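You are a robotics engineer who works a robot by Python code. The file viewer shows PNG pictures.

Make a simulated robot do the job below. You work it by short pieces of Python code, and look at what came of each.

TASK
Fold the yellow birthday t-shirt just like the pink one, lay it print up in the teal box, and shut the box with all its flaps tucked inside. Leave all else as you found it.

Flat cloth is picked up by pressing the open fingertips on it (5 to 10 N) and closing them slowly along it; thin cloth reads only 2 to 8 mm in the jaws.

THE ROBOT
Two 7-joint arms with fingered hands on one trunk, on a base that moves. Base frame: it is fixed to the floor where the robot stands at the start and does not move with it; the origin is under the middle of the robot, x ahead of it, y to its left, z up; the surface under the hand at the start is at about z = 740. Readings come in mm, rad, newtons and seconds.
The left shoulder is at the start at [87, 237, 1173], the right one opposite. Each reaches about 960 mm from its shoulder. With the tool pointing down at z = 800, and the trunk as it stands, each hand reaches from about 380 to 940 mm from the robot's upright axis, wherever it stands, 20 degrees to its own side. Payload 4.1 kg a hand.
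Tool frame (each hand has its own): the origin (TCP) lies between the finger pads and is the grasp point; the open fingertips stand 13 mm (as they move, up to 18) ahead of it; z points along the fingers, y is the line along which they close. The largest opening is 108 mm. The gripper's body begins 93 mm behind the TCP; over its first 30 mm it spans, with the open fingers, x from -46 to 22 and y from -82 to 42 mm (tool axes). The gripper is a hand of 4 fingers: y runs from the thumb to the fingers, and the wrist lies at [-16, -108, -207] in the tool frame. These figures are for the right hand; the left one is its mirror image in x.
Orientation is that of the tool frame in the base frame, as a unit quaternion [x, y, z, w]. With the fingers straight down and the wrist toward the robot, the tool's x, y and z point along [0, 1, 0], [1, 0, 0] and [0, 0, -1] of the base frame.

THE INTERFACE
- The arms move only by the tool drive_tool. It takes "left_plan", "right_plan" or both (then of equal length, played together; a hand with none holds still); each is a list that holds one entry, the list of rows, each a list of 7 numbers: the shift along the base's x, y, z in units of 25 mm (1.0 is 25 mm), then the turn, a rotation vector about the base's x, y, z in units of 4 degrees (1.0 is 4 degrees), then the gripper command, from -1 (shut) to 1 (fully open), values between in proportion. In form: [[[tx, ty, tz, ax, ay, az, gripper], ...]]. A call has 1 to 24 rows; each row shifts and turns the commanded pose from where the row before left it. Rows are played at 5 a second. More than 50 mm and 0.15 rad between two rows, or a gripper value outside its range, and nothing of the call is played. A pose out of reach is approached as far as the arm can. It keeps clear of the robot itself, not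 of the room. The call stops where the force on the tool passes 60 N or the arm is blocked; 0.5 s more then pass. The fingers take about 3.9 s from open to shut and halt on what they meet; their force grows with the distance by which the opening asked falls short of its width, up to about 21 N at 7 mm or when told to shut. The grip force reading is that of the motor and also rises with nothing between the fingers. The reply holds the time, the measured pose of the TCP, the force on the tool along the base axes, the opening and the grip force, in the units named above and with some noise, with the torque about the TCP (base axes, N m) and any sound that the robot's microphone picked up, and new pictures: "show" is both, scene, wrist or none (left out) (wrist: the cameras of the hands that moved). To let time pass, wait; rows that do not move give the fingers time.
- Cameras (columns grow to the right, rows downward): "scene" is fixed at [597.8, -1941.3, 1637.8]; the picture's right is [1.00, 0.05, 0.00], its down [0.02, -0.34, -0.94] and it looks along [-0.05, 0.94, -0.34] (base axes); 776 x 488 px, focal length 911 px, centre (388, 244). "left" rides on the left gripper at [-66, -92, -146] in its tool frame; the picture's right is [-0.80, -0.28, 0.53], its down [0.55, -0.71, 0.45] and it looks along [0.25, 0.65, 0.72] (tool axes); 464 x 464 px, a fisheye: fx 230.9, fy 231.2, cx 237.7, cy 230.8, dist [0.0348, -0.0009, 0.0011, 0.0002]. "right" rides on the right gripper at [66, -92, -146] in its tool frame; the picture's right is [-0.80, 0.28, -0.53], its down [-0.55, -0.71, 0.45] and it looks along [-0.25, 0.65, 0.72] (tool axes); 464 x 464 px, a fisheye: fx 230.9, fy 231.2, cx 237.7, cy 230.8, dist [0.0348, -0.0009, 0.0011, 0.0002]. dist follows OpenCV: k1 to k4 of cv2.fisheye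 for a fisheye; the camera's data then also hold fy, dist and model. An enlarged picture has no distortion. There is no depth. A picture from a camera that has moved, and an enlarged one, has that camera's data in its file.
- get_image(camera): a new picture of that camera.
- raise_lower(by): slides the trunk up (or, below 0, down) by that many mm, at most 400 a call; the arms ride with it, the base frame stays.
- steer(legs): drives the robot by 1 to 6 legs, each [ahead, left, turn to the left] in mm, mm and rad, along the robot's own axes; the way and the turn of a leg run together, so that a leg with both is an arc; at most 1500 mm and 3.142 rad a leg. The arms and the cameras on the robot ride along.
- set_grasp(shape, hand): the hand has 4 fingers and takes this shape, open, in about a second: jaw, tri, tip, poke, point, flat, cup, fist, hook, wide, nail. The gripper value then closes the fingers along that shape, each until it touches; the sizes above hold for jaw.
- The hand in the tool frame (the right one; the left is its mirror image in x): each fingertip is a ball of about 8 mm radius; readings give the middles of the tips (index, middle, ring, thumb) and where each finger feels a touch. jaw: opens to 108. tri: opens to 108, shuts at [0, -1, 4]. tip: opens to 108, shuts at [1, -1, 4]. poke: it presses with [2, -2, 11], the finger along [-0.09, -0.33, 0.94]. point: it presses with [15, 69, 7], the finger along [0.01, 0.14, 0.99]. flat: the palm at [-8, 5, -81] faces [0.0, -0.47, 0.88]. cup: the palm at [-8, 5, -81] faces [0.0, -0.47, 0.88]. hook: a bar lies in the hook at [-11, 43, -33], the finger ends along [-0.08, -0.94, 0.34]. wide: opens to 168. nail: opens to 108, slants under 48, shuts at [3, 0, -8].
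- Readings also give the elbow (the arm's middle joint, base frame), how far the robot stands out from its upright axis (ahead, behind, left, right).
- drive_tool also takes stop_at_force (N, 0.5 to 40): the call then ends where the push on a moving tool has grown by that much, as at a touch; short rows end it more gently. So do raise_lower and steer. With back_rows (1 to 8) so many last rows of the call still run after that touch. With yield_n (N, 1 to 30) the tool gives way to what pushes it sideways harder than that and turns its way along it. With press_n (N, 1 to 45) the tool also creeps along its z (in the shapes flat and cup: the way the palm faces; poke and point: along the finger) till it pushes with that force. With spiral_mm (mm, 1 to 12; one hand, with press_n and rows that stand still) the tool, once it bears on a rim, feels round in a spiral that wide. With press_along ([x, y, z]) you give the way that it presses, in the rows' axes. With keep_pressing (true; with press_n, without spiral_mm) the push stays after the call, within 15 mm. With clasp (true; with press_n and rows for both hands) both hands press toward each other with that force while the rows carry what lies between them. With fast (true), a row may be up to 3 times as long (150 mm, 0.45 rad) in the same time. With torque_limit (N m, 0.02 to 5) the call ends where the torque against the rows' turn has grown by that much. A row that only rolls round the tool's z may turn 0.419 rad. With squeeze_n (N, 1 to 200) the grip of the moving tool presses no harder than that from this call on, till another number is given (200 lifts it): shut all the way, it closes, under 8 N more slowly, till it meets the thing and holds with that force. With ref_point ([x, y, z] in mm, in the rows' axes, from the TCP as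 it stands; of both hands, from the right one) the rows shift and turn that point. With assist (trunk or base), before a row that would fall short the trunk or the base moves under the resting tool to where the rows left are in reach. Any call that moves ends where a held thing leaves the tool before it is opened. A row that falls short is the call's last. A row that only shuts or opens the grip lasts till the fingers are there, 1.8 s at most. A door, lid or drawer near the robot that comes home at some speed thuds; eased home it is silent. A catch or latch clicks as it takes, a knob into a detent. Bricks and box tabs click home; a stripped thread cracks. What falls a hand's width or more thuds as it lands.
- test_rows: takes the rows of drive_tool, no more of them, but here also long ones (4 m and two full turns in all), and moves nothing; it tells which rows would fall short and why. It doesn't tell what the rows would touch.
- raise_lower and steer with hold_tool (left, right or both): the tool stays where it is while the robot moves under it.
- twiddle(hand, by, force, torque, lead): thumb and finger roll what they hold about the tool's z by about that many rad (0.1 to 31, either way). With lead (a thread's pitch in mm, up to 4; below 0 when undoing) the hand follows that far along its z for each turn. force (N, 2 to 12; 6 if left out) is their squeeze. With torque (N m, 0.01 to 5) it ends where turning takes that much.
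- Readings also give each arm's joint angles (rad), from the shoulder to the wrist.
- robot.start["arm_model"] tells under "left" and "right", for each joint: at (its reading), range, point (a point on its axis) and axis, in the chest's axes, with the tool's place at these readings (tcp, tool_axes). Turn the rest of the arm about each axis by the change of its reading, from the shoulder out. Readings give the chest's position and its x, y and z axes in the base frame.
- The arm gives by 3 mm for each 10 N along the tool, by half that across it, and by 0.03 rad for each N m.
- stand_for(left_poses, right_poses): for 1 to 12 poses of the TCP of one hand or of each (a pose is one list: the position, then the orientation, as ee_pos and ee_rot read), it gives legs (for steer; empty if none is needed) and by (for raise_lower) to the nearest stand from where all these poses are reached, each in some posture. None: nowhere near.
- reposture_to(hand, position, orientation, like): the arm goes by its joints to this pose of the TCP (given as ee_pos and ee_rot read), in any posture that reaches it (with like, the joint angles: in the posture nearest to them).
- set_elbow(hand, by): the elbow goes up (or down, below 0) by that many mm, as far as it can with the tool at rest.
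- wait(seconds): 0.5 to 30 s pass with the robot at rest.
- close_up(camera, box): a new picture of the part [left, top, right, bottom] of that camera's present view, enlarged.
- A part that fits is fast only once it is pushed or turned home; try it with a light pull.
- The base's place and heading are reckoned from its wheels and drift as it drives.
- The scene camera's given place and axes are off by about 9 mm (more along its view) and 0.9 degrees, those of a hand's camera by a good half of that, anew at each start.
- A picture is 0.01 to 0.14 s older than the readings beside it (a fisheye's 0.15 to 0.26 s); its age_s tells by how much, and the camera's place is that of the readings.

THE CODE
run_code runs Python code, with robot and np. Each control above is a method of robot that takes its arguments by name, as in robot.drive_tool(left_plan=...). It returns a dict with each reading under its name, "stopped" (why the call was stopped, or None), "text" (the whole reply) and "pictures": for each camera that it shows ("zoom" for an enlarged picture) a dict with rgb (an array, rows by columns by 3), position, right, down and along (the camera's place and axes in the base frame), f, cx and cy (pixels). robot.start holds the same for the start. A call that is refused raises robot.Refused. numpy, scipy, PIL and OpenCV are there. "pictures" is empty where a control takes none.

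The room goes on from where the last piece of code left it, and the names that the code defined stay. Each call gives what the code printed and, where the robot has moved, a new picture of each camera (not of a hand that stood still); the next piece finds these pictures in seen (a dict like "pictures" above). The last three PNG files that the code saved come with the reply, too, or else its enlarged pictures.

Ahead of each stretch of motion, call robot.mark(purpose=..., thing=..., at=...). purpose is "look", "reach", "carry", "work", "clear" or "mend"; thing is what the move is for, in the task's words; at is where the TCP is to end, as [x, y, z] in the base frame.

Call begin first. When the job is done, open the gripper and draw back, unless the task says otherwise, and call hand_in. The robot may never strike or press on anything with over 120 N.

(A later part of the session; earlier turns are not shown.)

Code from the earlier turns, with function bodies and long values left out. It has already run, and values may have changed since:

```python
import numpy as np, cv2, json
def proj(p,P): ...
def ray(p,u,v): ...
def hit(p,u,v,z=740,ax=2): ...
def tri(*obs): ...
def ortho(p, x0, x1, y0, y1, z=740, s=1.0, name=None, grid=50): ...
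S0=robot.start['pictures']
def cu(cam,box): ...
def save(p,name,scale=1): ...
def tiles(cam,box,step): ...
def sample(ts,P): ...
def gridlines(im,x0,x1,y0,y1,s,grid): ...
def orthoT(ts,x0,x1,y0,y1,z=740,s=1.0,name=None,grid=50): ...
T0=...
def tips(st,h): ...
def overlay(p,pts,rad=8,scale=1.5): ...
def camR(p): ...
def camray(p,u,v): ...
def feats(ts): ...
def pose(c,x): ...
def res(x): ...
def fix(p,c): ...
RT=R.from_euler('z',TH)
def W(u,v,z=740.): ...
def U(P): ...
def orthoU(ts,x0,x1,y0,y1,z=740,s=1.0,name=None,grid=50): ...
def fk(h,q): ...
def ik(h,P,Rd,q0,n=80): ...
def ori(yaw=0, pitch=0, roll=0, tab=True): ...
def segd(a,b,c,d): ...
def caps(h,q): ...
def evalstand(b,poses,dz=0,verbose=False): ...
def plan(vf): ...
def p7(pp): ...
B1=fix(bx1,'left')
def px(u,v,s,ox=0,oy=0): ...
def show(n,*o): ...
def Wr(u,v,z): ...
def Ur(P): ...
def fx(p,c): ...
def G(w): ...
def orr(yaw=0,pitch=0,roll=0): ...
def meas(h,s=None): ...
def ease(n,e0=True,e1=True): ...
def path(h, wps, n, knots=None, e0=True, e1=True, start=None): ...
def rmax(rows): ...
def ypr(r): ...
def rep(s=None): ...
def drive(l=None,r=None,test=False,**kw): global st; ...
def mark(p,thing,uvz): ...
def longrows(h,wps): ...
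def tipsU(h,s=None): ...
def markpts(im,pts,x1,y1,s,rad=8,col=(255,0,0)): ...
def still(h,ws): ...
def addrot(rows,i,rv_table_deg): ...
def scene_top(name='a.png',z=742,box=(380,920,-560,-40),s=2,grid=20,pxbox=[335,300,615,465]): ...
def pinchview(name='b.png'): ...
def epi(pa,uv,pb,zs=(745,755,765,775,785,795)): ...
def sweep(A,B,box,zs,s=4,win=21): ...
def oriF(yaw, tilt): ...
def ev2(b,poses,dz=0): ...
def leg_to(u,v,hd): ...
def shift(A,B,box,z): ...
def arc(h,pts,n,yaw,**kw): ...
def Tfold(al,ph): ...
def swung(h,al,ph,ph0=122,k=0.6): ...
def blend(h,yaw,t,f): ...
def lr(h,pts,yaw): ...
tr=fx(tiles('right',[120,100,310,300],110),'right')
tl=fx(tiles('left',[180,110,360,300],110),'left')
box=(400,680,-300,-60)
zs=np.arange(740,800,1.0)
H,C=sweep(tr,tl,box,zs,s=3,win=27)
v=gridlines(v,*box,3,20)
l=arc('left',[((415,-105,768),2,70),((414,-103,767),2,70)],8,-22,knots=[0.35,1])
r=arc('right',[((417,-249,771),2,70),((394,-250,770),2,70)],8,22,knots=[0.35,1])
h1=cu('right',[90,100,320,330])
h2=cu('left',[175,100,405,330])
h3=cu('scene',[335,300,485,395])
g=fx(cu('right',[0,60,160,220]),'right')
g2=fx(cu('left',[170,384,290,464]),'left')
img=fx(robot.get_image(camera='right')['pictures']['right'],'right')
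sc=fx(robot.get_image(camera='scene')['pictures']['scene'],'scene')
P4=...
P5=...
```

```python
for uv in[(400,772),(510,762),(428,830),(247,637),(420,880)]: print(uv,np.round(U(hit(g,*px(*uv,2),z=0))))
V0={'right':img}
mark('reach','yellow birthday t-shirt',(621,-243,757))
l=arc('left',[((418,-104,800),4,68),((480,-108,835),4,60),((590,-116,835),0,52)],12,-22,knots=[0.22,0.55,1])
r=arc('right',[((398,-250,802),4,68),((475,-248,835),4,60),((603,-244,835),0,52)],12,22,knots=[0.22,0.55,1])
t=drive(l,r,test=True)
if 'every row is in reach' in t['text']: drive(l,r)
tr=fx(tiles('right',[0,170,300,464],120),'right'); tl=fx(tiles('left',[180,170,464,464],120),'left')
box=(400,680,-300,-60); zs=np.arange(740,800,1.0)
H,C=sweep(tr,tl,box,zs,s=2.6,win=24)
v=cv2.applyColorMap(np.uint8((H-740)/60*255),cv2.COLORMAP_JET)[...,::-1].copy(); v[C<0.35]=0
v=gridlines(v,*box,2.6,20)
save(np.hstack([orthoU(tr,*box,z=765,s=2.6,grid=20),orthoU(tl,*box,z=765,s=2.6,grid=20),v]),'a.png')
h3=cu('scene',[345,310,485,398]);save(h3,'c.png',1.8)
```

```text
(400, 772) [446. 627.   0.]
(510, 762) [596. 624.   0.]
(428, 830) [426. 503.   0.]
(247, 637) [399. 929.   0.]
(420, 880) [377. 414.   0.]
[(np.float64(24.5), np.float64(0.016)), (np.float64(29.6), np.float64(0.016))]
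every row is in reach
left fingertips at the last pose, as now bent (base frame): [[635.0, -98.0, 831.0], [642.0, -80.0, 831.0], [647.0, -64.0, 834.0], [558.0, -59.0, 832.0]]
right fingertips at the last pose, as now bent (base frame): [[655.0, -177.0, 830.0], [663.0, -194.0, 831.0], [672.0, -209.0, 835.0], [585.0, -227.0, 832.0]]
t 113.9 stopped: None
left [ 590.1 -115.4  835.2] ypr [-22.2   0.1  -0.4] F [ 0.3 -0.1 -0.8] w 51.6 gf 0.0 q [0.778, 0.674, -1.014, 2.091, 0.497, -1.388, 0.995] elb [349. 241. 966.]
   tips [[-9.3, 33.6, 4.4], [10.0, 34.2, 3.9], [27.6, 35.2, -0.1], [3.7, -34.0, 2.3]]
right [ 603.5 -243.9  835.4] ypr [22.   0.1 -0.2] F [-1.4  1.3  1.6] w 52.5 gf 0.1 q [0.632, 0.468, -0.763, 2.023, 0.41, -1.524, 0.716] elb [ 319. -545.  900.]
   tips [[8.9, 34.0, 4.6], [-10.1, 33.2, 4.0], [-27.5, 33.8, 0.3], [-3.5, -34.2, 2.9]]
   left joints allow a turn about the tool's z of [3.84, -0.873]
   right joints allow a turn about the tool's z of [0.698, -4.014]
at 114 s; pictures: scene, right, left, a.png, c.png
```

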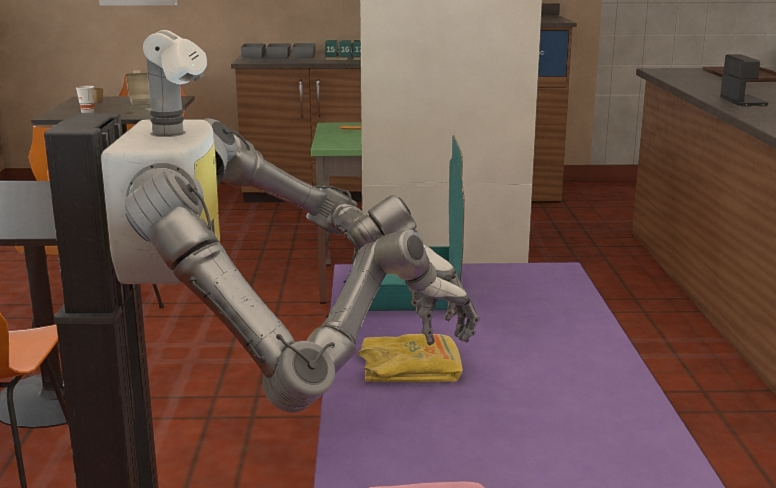

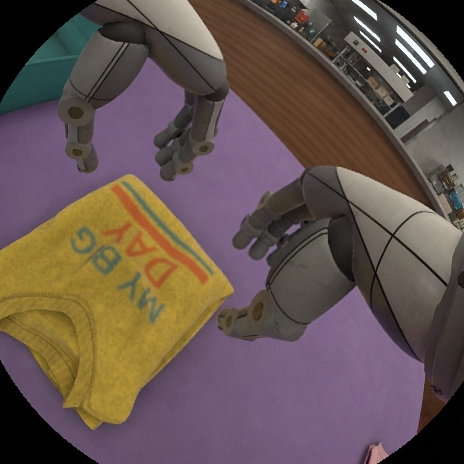

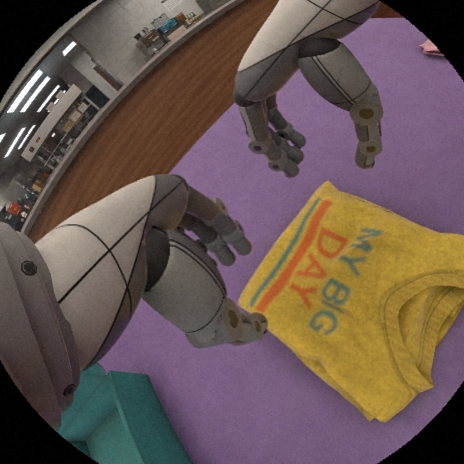

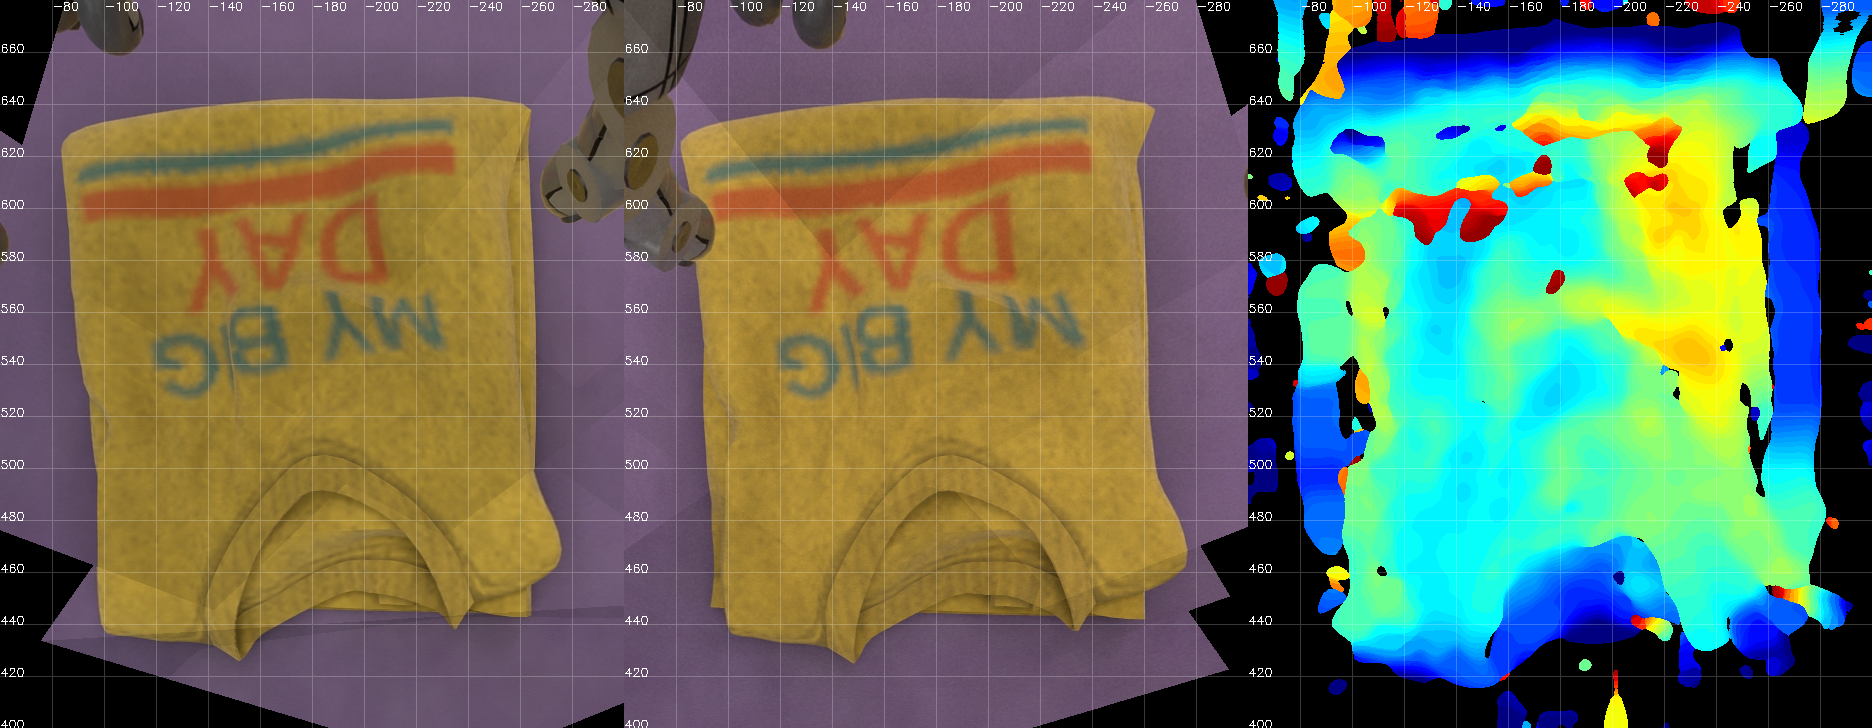

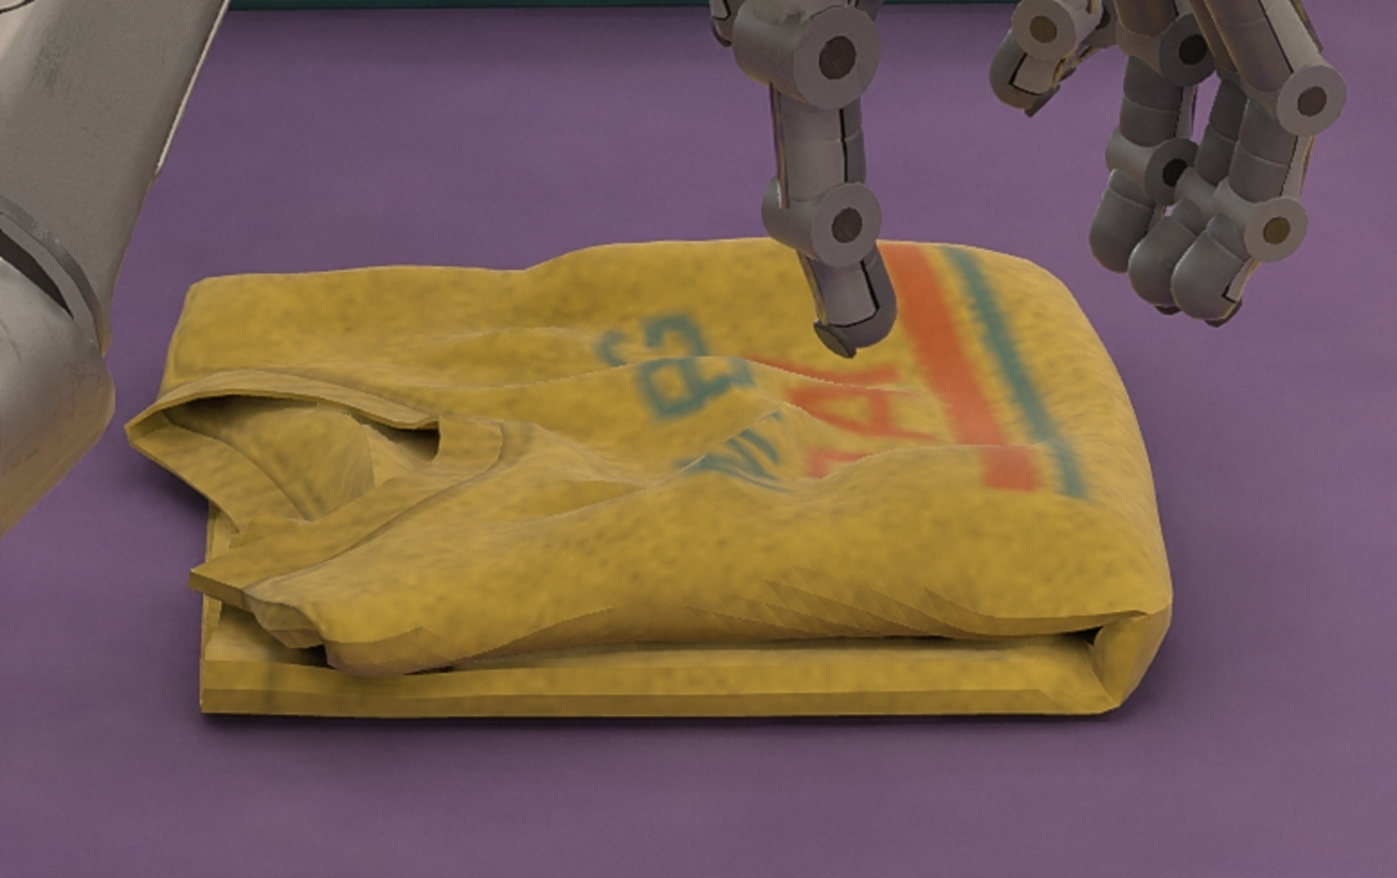

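```python
l=arc('left',[((620,-114,800),-4,44),((624,-114,778),-5,44),((624,-114,759),-5,44)],9,-22,knots=[0.5,0.76,1])
r=arc('right',[((625,-239,800),-4,44),((627,-239,778),-5,44),((627,-239,759),-5,44)],9,22,knots=[0.5,0.76,1])
drive(l,r)
drive(still('left',[None]*4),still('right',[None]*4),press_n=6)
h1=cu('right',[60,120,290,350]);h2=cu('left',[205,120,435,350]);save(np.hstack([h1['rgb'],h2['rgb']]),'b.png',1.9)
h3=cu('scene',[345,310,485,398]);save(h3,'c.png',1.8)
```

```text
t 116.0 stopped: None
left [ 623.6 -113.9  758.8] ypr [-21.9  -4.7  -1.7] F [-0.2  0.  -0.5] w 45.5 gf 0.1 q [0.759, 0.602, -1.044, 1.834, 0.538, -1.239, 0.899] elb [349. 219. 947.]
   tips [[-9.4, 29.4, 3.7], [10.0, 29.3, 3.7], [27.0, 30.1, 1.4], [3.5, -31.1, 2.4]]
right [ 626.5 -238.8  758.4] ypr [21.9 -4.6  1.9] F [-0.6  1.8  2.8] w 45.2 gf 0.0 q [0.613, 0.417, -0.792, 1.791, 0.435, -1.37, 0.658] elb [ 313. -527.  888.]
   tips [[9.3, 29.9, 3.7], [-10.3, 29.4, 3.9], [-26.6, 31.3, 0.8], [-2.0, -30.2, 3.1]]
   left joints allow a turn about the tool's z of [3.491, -0.698]
   right joints allow a turn about the tool's z of [0.698, -2.793]
t 117.3 stopped: None
left [ 623.7 -113.9  755.1] ypr [-22.   -4.8  -1.6] F [0.1 0.3 6.1] w 46.1 gf 0.1 q [0.756, 0.597, -1.045, 1.822, 0.534, -1.232, 0.895] elb [348. 217. 946.]
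   tips [[-9.4, 29.4, 3.7], [10.0, 29.3, 3.7], [27.0, 30.1, 1.4], [3.2, -29.9, 2.7]]
right [ 625.9 -238.8  756.2] ypr [21.9 -4.6  1.9] F [0.7 1.8 5. ] w 43.2 gf 0.0 q [0.611, 0.415, -0.794, 1.784, 0.433, -1.367, 0.656] elb [ 313. -527.  887.]
   tips [[9.3, 29.9, 3.7], [-10.3, 29.4, 3.9], [-26.6, 31.3, 0.8], [-2.0, -30.2, 3.1]]
   left_mean force [0.04, 0.2, 3.95]
   left_touch [None, [13.6, 27.1, 13.4], None, None]
   right_mean force [0.08, 1.85, 3.95]
   left joints allow a turn about the tool's z of [3.491, -0.698]
   right joints allow a turn about the tool's z of [0.698, -2.618]
at 117 s; pictures: scene, right, left, b.png, c.png
```

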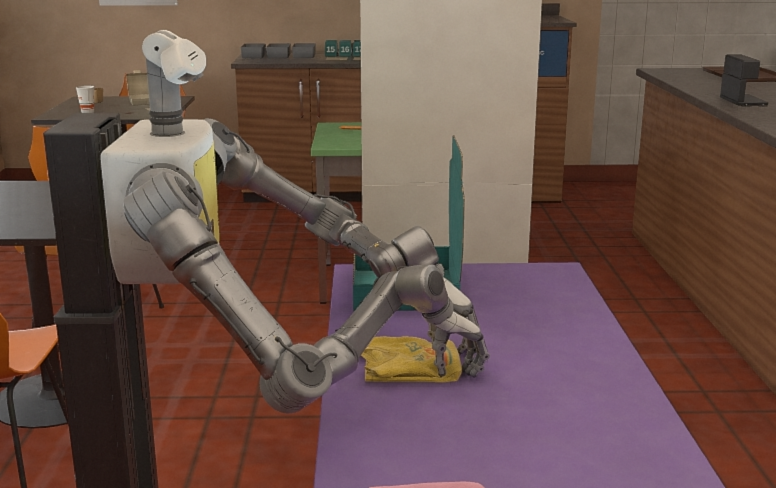

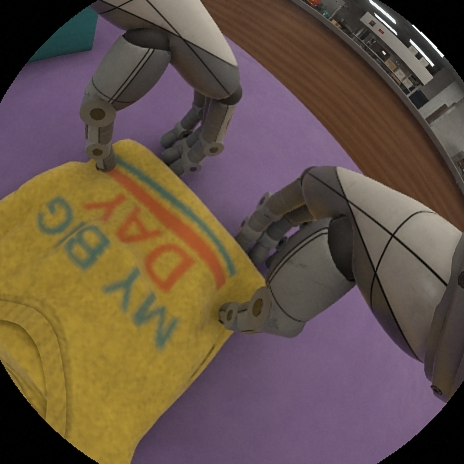

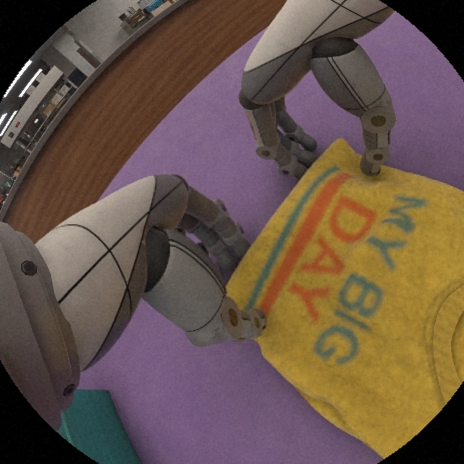

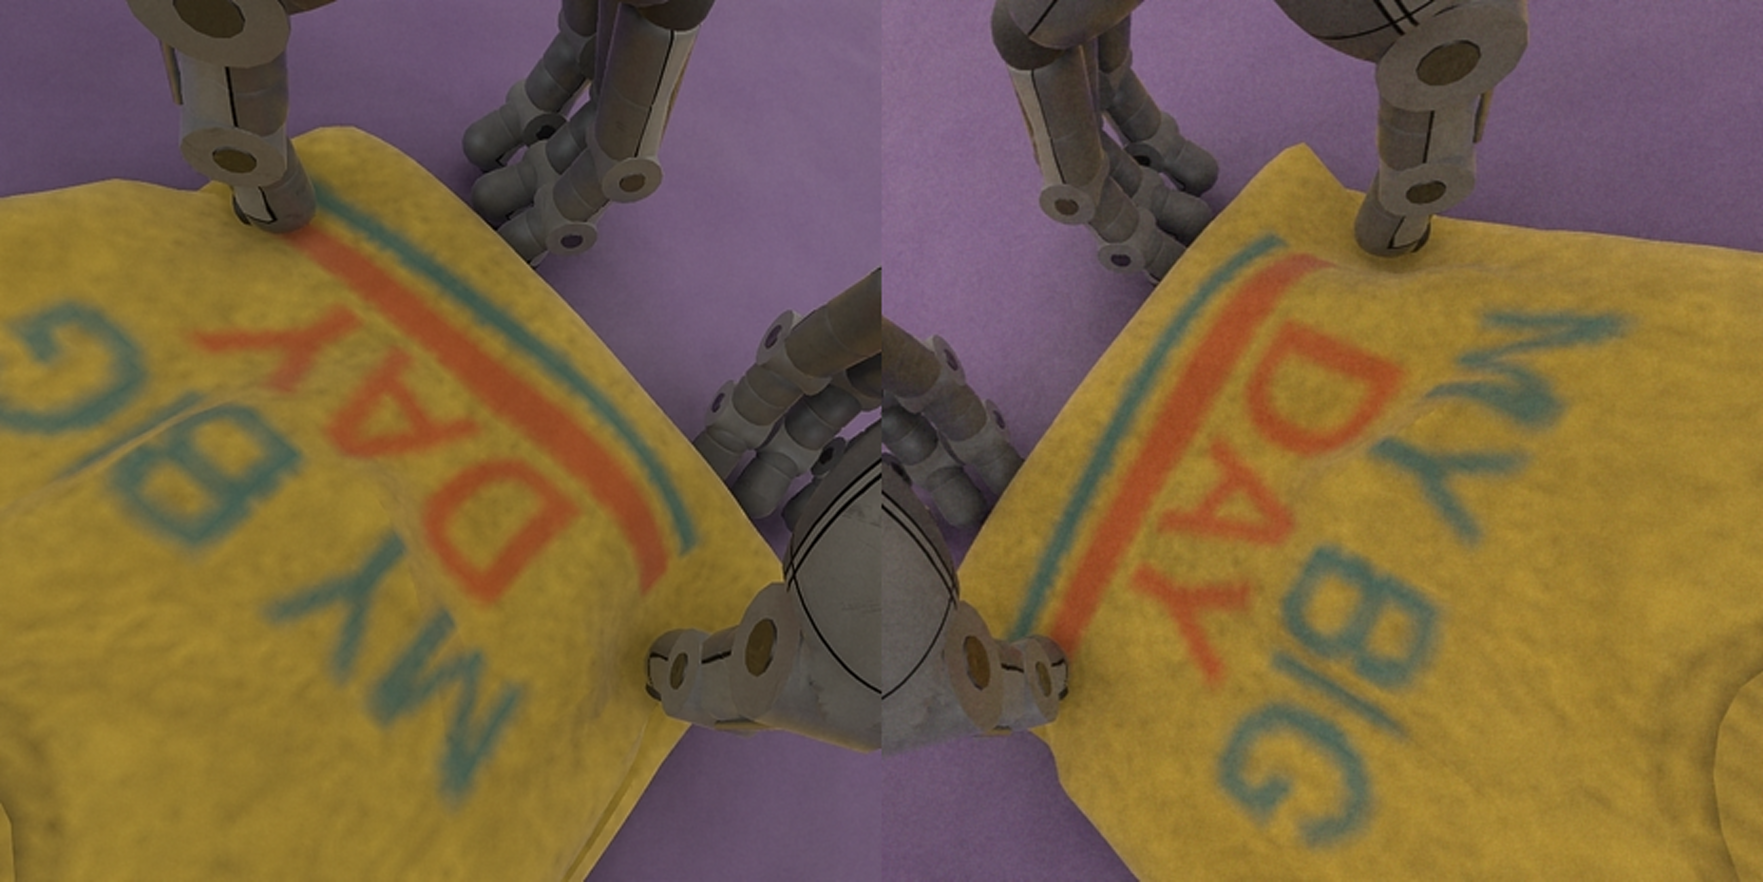

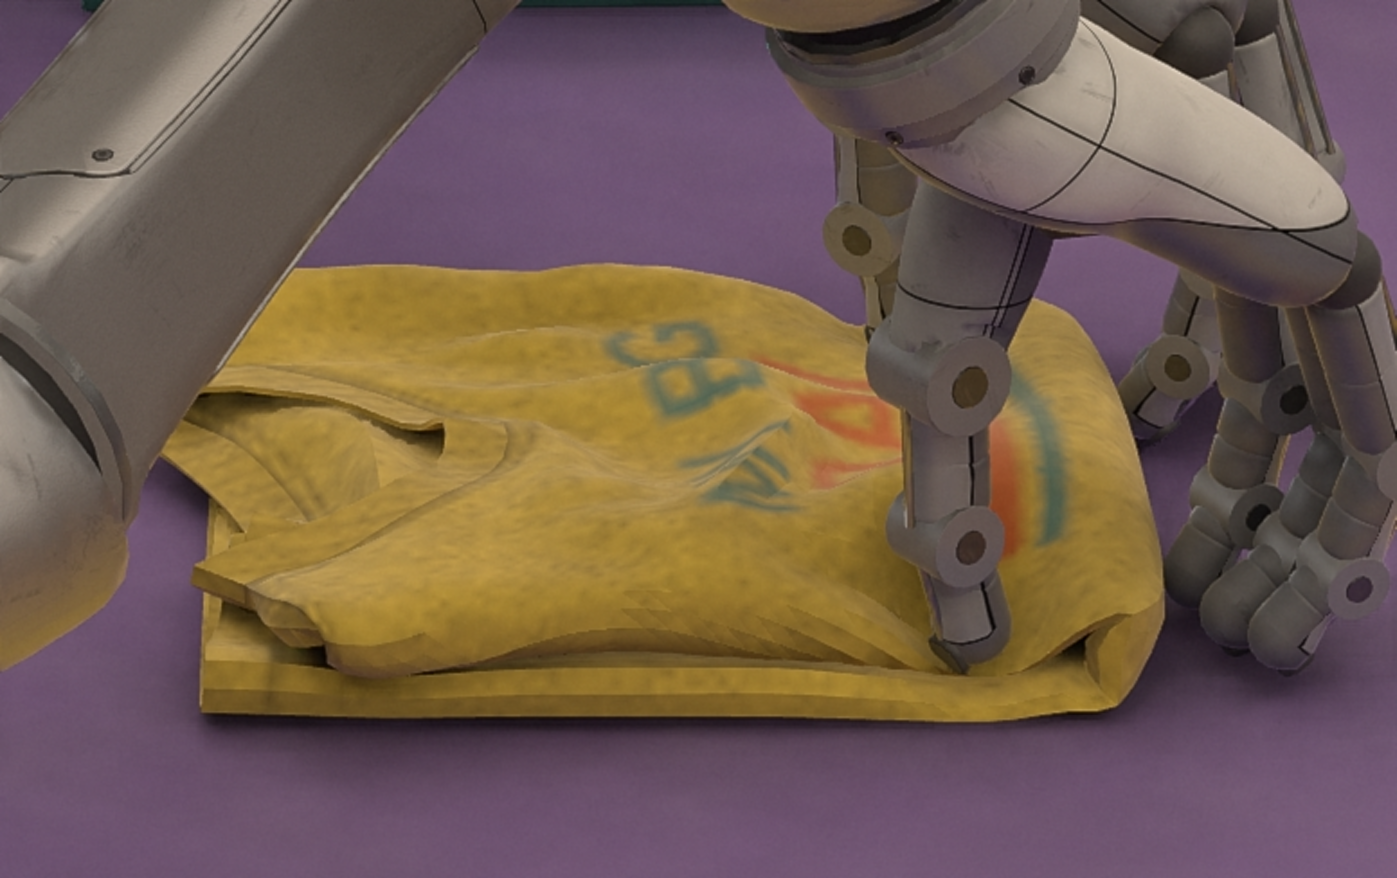

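```python
def closing(h,ws,step,nmove):
    yv=meas(h)[1].apply([0,1,0]); yv[2]=0; yv/=np.linalg.norm(yv)
    rows=still(h,ws)
    for i in range(nmove): rows[i][0:3]=[float(a) for a in -yv*step/25]
    return rows
ws=list(np.linspace(40,0,11))+[0,0]
mark('work','yellow birthday t-shirt',(611,-245,755))
drive(closing('left',ws,2.0,8),closing('right',ws,2.0,8),press_n=5)
h1=cu('right',[60,120,290,350]);h2=cu('left',[205,120,435,350]);save(np.hstack([h1['rgb'],h2['rgb']]),'b.png',1.9)
h3=cu('scene',[345,310,485,398]);save(h3,'c.png',1.8)
```

```text
t 120.6 stopped: None
left [ 608.8 -109.6  754.6] ypr [-21.9  -4.4  -1.7] F [ 1.3 -1.4  5.6] w 11.6 gf 20.9 q [0.726, 0.616, -1.044, 1.876, 0.51, -1.243, 0.913] elb [338. 227. 941.]
   tips [[-9.7, 13.6, 4.1], [10.2, 14.6, 4.3], [26.7, 8.7, 0.9], [-2.3, -5.0, 0.1]]
right [ 611.7 -244.8  754.5] ypr [21.9 -4.4  1.9] F [2.  2.  5.6] w 9.9 gf 21.7 q [0.578, 0.433, -0.794, 1.836, 0.417, -1.377, 0.667] elb [ 301. -535.  881.]
   tips [[9.1, 13.2, 3.9], [-10.2, 14.5, 4.4], [-26.8, 7.4, 1.2], [2.3, -6.2, 0.3]]
   left_mean force [1.45, -1.47, 5.27]
   right_mean force [1.89, 2.03, 5.18]
   left joints allow a turn about the tool's z of [3.665, -0.873]
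   right joints allow a turn about the tool's z of [0.698, -3.665]
at 121 s; pictures: scene, right, left, b.png, c.png
```

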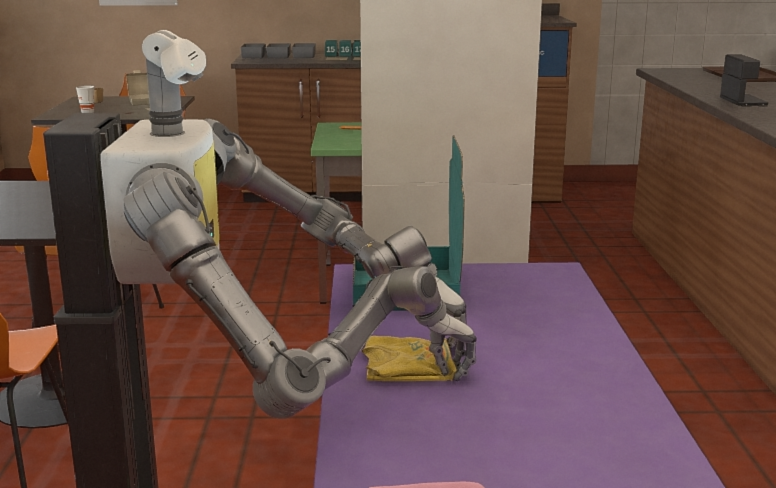

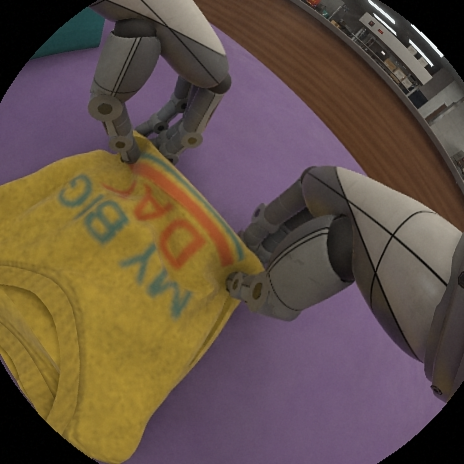

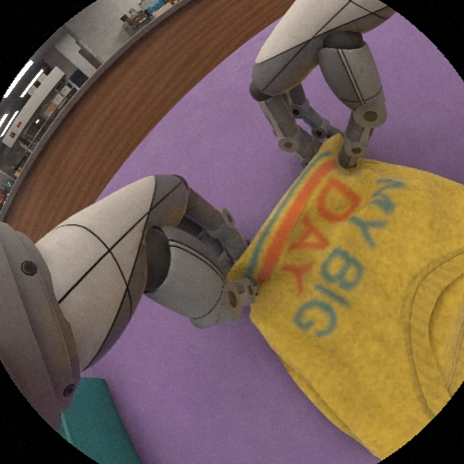

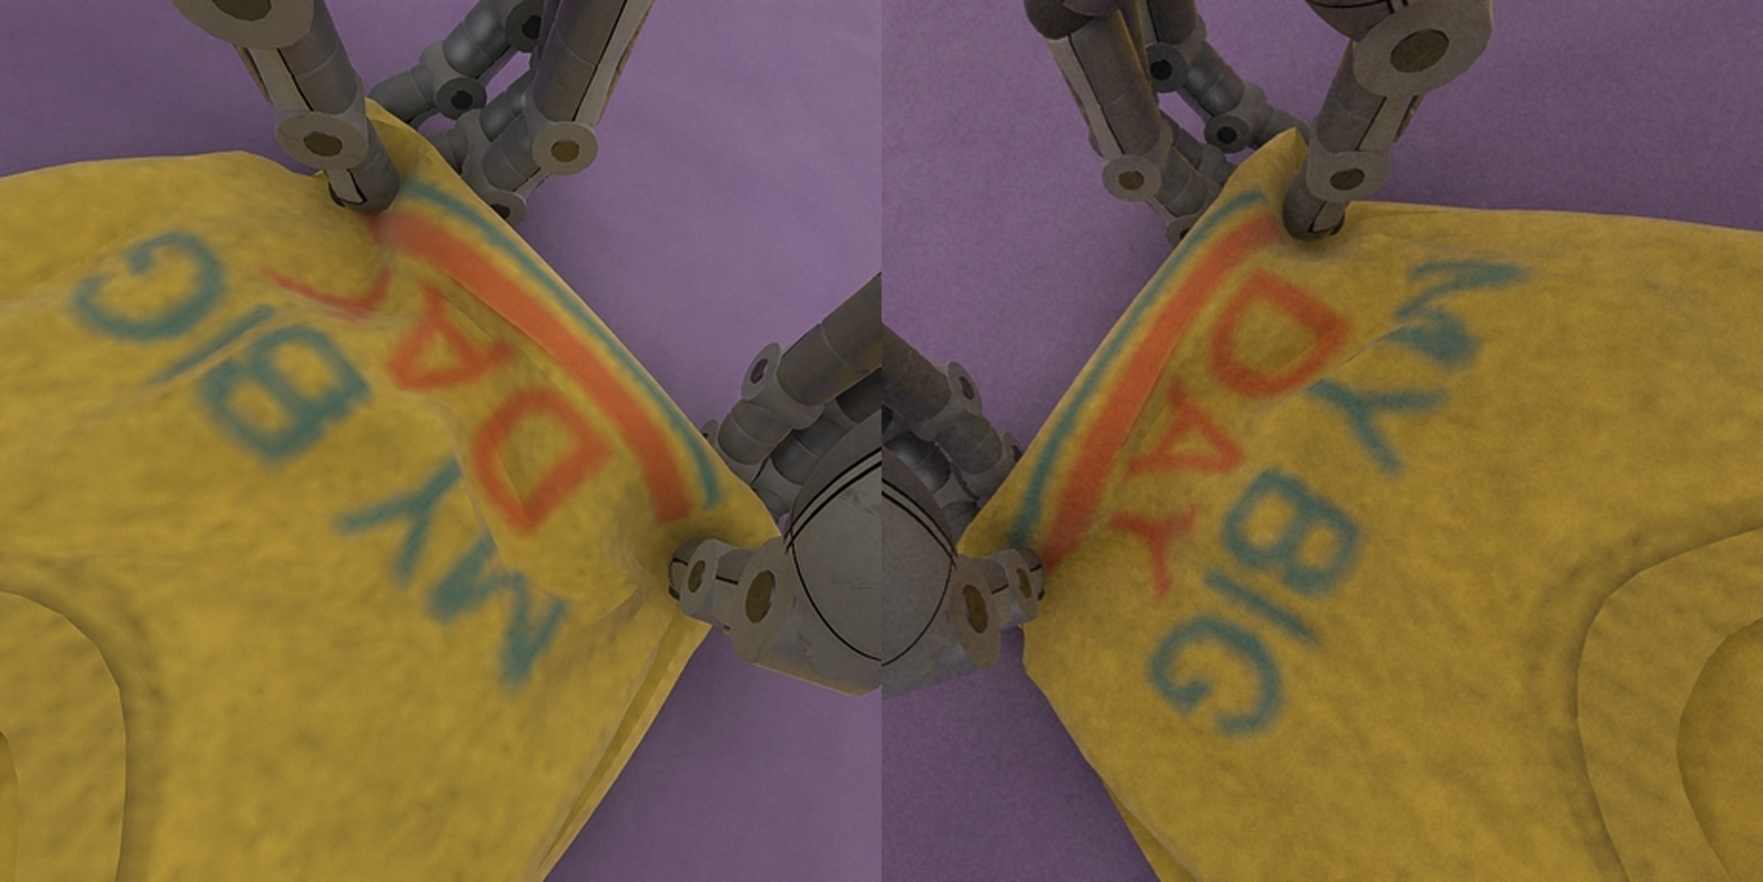

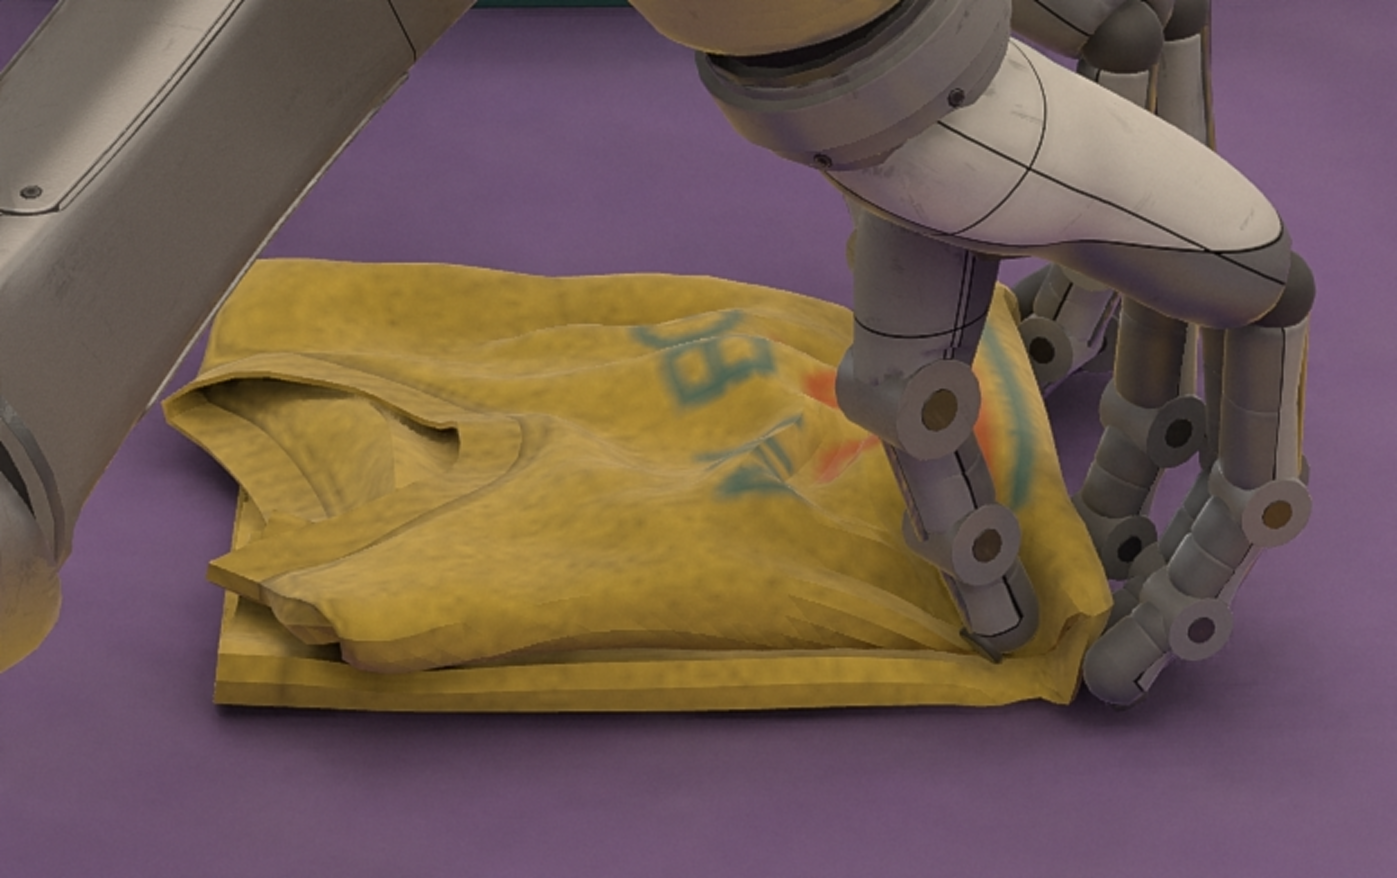

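```python
mark('carry','yellow birthday t-shirt',(612,196,775))
l=arc('left',[((605,-109.5,790),-2,None),((580,-109.5,900),10,None),((565,-109.5,1025),24,None)],15,-22)
r=arc('right',[((608,-245,790),-2,None),((583,-245,900),10,None),((568,-245,1025),24,None)],15,22)
t=drive(l,r,test=True)
if 'every row is in reach' in t['text']: drive(l,r)
h1=cu('right',[40,120,300,380]);h2=cu('left',[195,120,455,380]);save(np.hstack([h1['rgb'],h2['rgb']]),'b.png',1.9)
h3=cu('scene',[330,230,550,370]);save(h3,'c.png',1.8)
```

```text
[(np.float64(20.6), np.float64(0.04)), (np.float64(20.6), np.float64(0.04))]
every row is in reach
left fingertips at the last pose, as now bent (base frame): [[583.0, -85.0, 1022.0], [588.0, -66.0, 1025.0], [587.0, -48.0, 1028.0], [567.0, -71.0, 1020.0]]
right fingertips at the last pose, as now bent (base frame): [[594.0, -193.0, 1023.0], [603.0, -210.0, 1026.0], [603.0, -228.0, 1029.0], [580.0, -208.0, 1020.0]]
t 124.1 stopped: None
left [ 564.8 -107.8 1022.4] ypr [-23.8  21.8   9.6] F [-0.5 -1.3 -1.9] w 6.1 gf 21.3 q [0.915, 0.724, -0.93, 2.45, 0.283, -1.672, 1.042] elb [ 378.  246. 1017.]
   tips [[-8.2, 13.9, 5.4], [10.2, 13.3, 4.8], [27.2, 6.0, 1.0], [-2.3, -3.3, 0.9]]
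right [ 567.9 -245.3 1023.3] ypr [23.5 21.8 -9.1] F [-0.3  4.2 -0.8] w 7.8 gf 20.8 q [0.771, 0.487, -0.728, 2.409, 0.194, -1.777, 0.761] elb [ 359. -541.  940.]
   tips [[7.6, 14.1, 5.1], [-9.8, 13.6, 5.0], [-26.5, 5.8, 1.4], [1.5, -5.7, 1.3]]
   left joints allow a turn about the tool's z of [4.712, -0.524]
   right joints allow a turn about the tool's z of [0.349, -4.712]
at 126 s; pictures: scene, right, left, b.png, c.png
```

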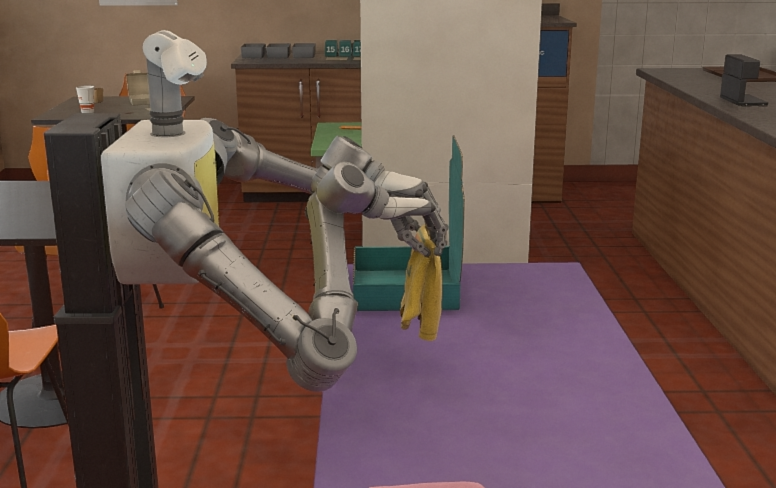

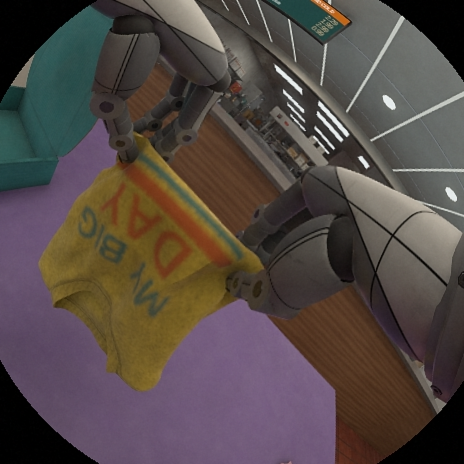

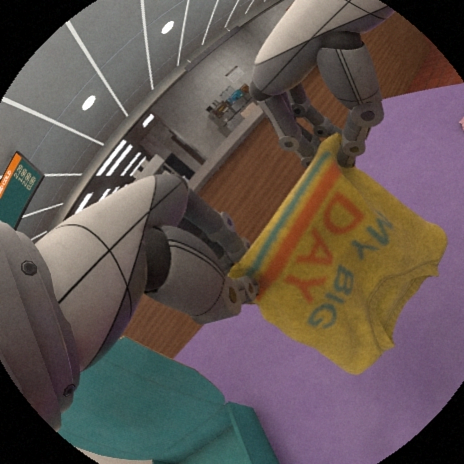

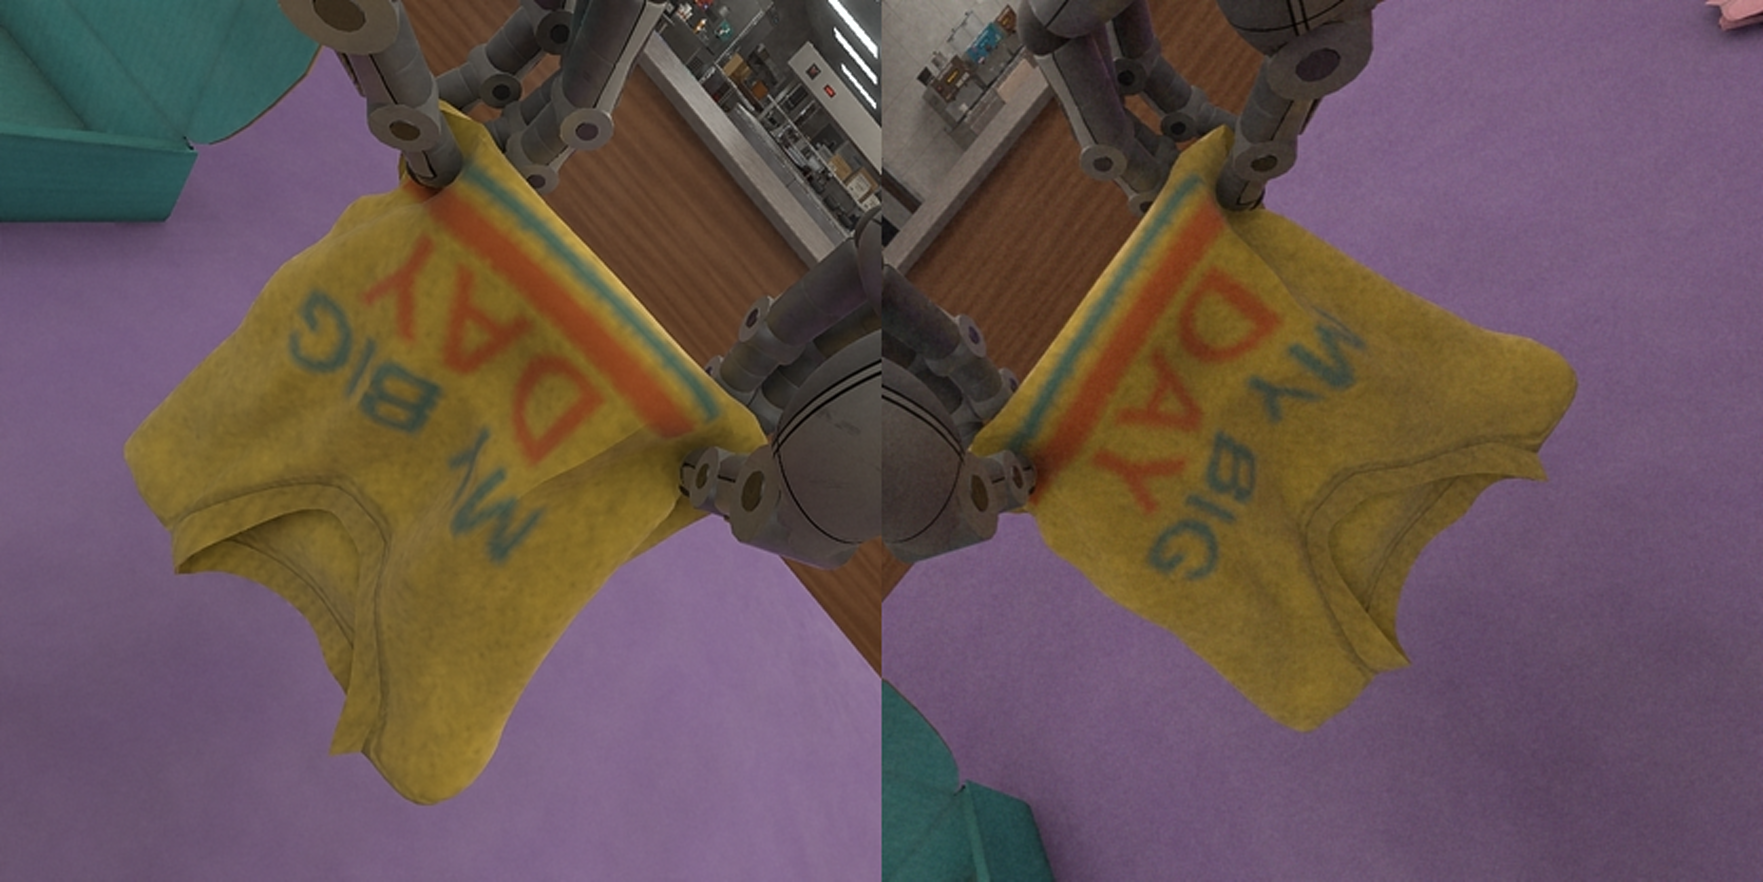

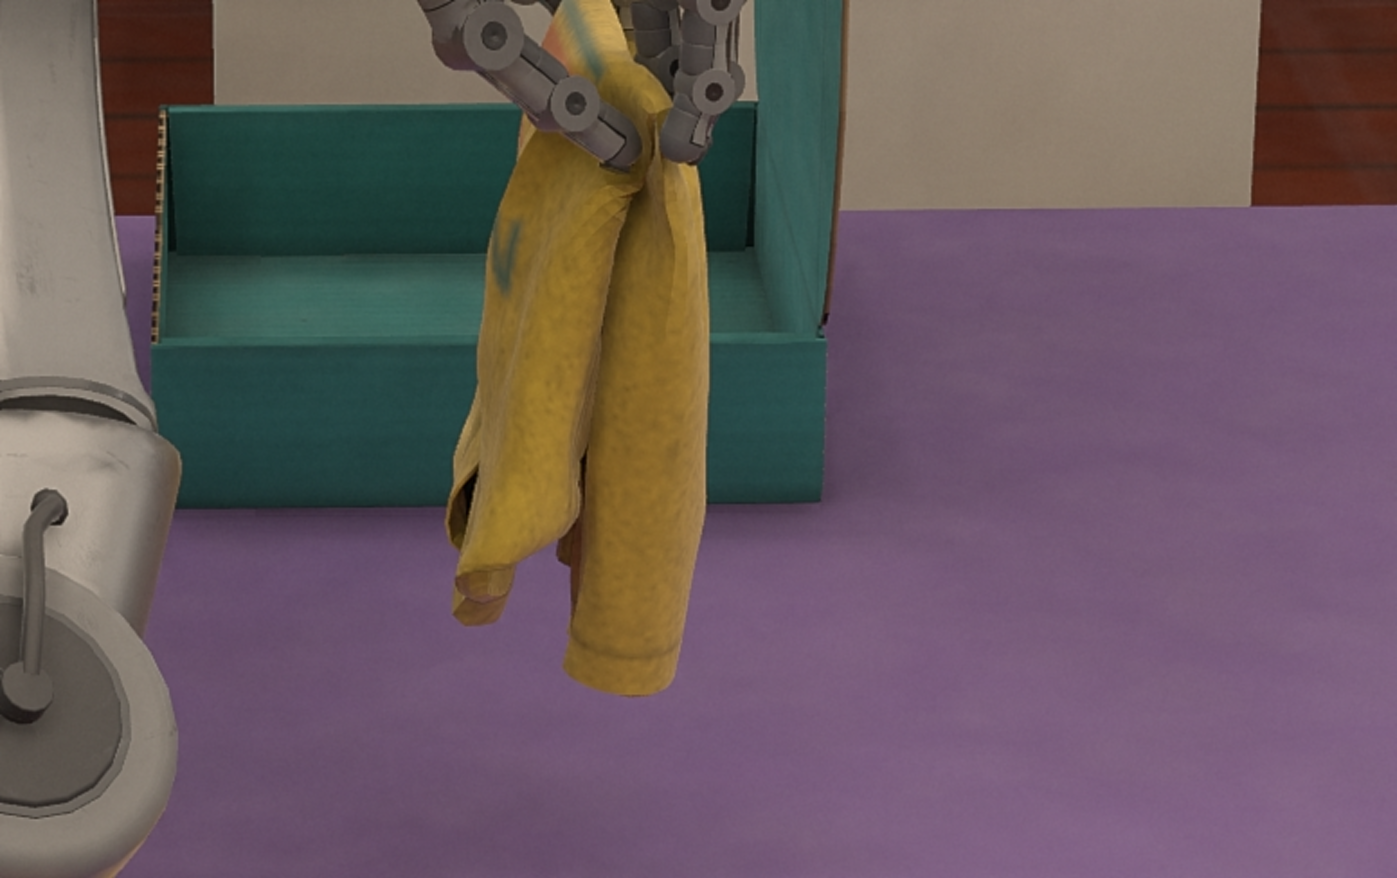

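```python
H3=fx(h3,'scene')
def atv(p,uv,v):
    d=RT.inv().apply(ray(p,*uv));o=U(p['position']);return np.round(o+d*(v-o[1])/d[1],1)
print('hem bottom',atv(H3,px(630,695,1.8),-275),atv(H3,px(630,695,1.8),-260),'collar',atv(H3,px(470,625,1.8),-230),'hem near',atv(H3,px(565,670,1.8),-265),'hem far',atv(H3,px(678,680,1.8),-265))
# base front corner from two views of the right camera / left camera at start
for z in(100,150,200,250,300):
    print(z,np.round(U(hit(V0['right'],103,378,z=z))-[-4,-182,0]), np.round(U(hit(fix(S0['left'],'left'),364,461,z=z))))
save(orthoU(V0['right'],-100,500,-600,300,z=230,s=1,grid=50),'a.png')
save(orthoU(fix(T0['left'],'left')+fix(T0['right'],'right'),-100,500,-450,450,z=230,s=1,grid=50),'b.png')
P5=[('up',((490,191,1025),oriF(22,24)),((487,327,1025),oriF(-22,24))),('touch',((460,191,935),oriF(22,22)),((457,327,935),oriF(-22,22))),('end',((615,191,770),oriF(22,12)),((612,327,770),oriF(-22,12)))]
ev2((-80,259,0),P5)
```

```text
hem bottom [ 569.2 -275.   837.6] [ 570.3 -260.   830.6] collar [ 518.5 -230.   843. ] hem near [ 548.4 -265.   842.2] hem far [ 585.7 -265.   838.1]
100 [ 256. -119.  100.] [101. 239. 100.]
150 [ 258. -114.  150.] [121. 227. 150.]
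200 [ 260. -109.  200.] [140. 215. 200.]
250 [ 261. -104.  250.] [159. 203. 250.]
300 [ 263. -100.  300.] [179. 190. 300.]
up 33
   R 0 [ 0.79  0.55 -0.77  2.43  0.21 -1.75  0.83] [ 291. -121.  955.] [ 320.  135. 1176.]
   L 0 [ 1.09  0.87 -1.16  2.47  0.32 -1.56  1.28] [ 318.  712. 1094.] [ 317.  383. 1176.]
touch 33
   R 0 [ 0.59  0.56 -0.92  2.42  0.01 -1.63  0.85] [ 232. -139.  904.] [ 295.  135. 1092.]
   L 0 [ 0.93  0.83 -1.31  2.46  0.08 -1.53  1.31] [ 292.  716. 1032.] [ 292.  383. 1092.]
end 33
   R 0 [ 0.64  0.49 -0.91  1.7   0.2  -1.07  0.77] [ 251. -110.  904.] [480. 135. 953.]
   L 0 [ 0.91  0.68 -1.34  1.73  0.23 -0.94  1.21] [304. 671. 999.] [477. 383. 953.]
at 126 s; pictures: a.png, b.png
```

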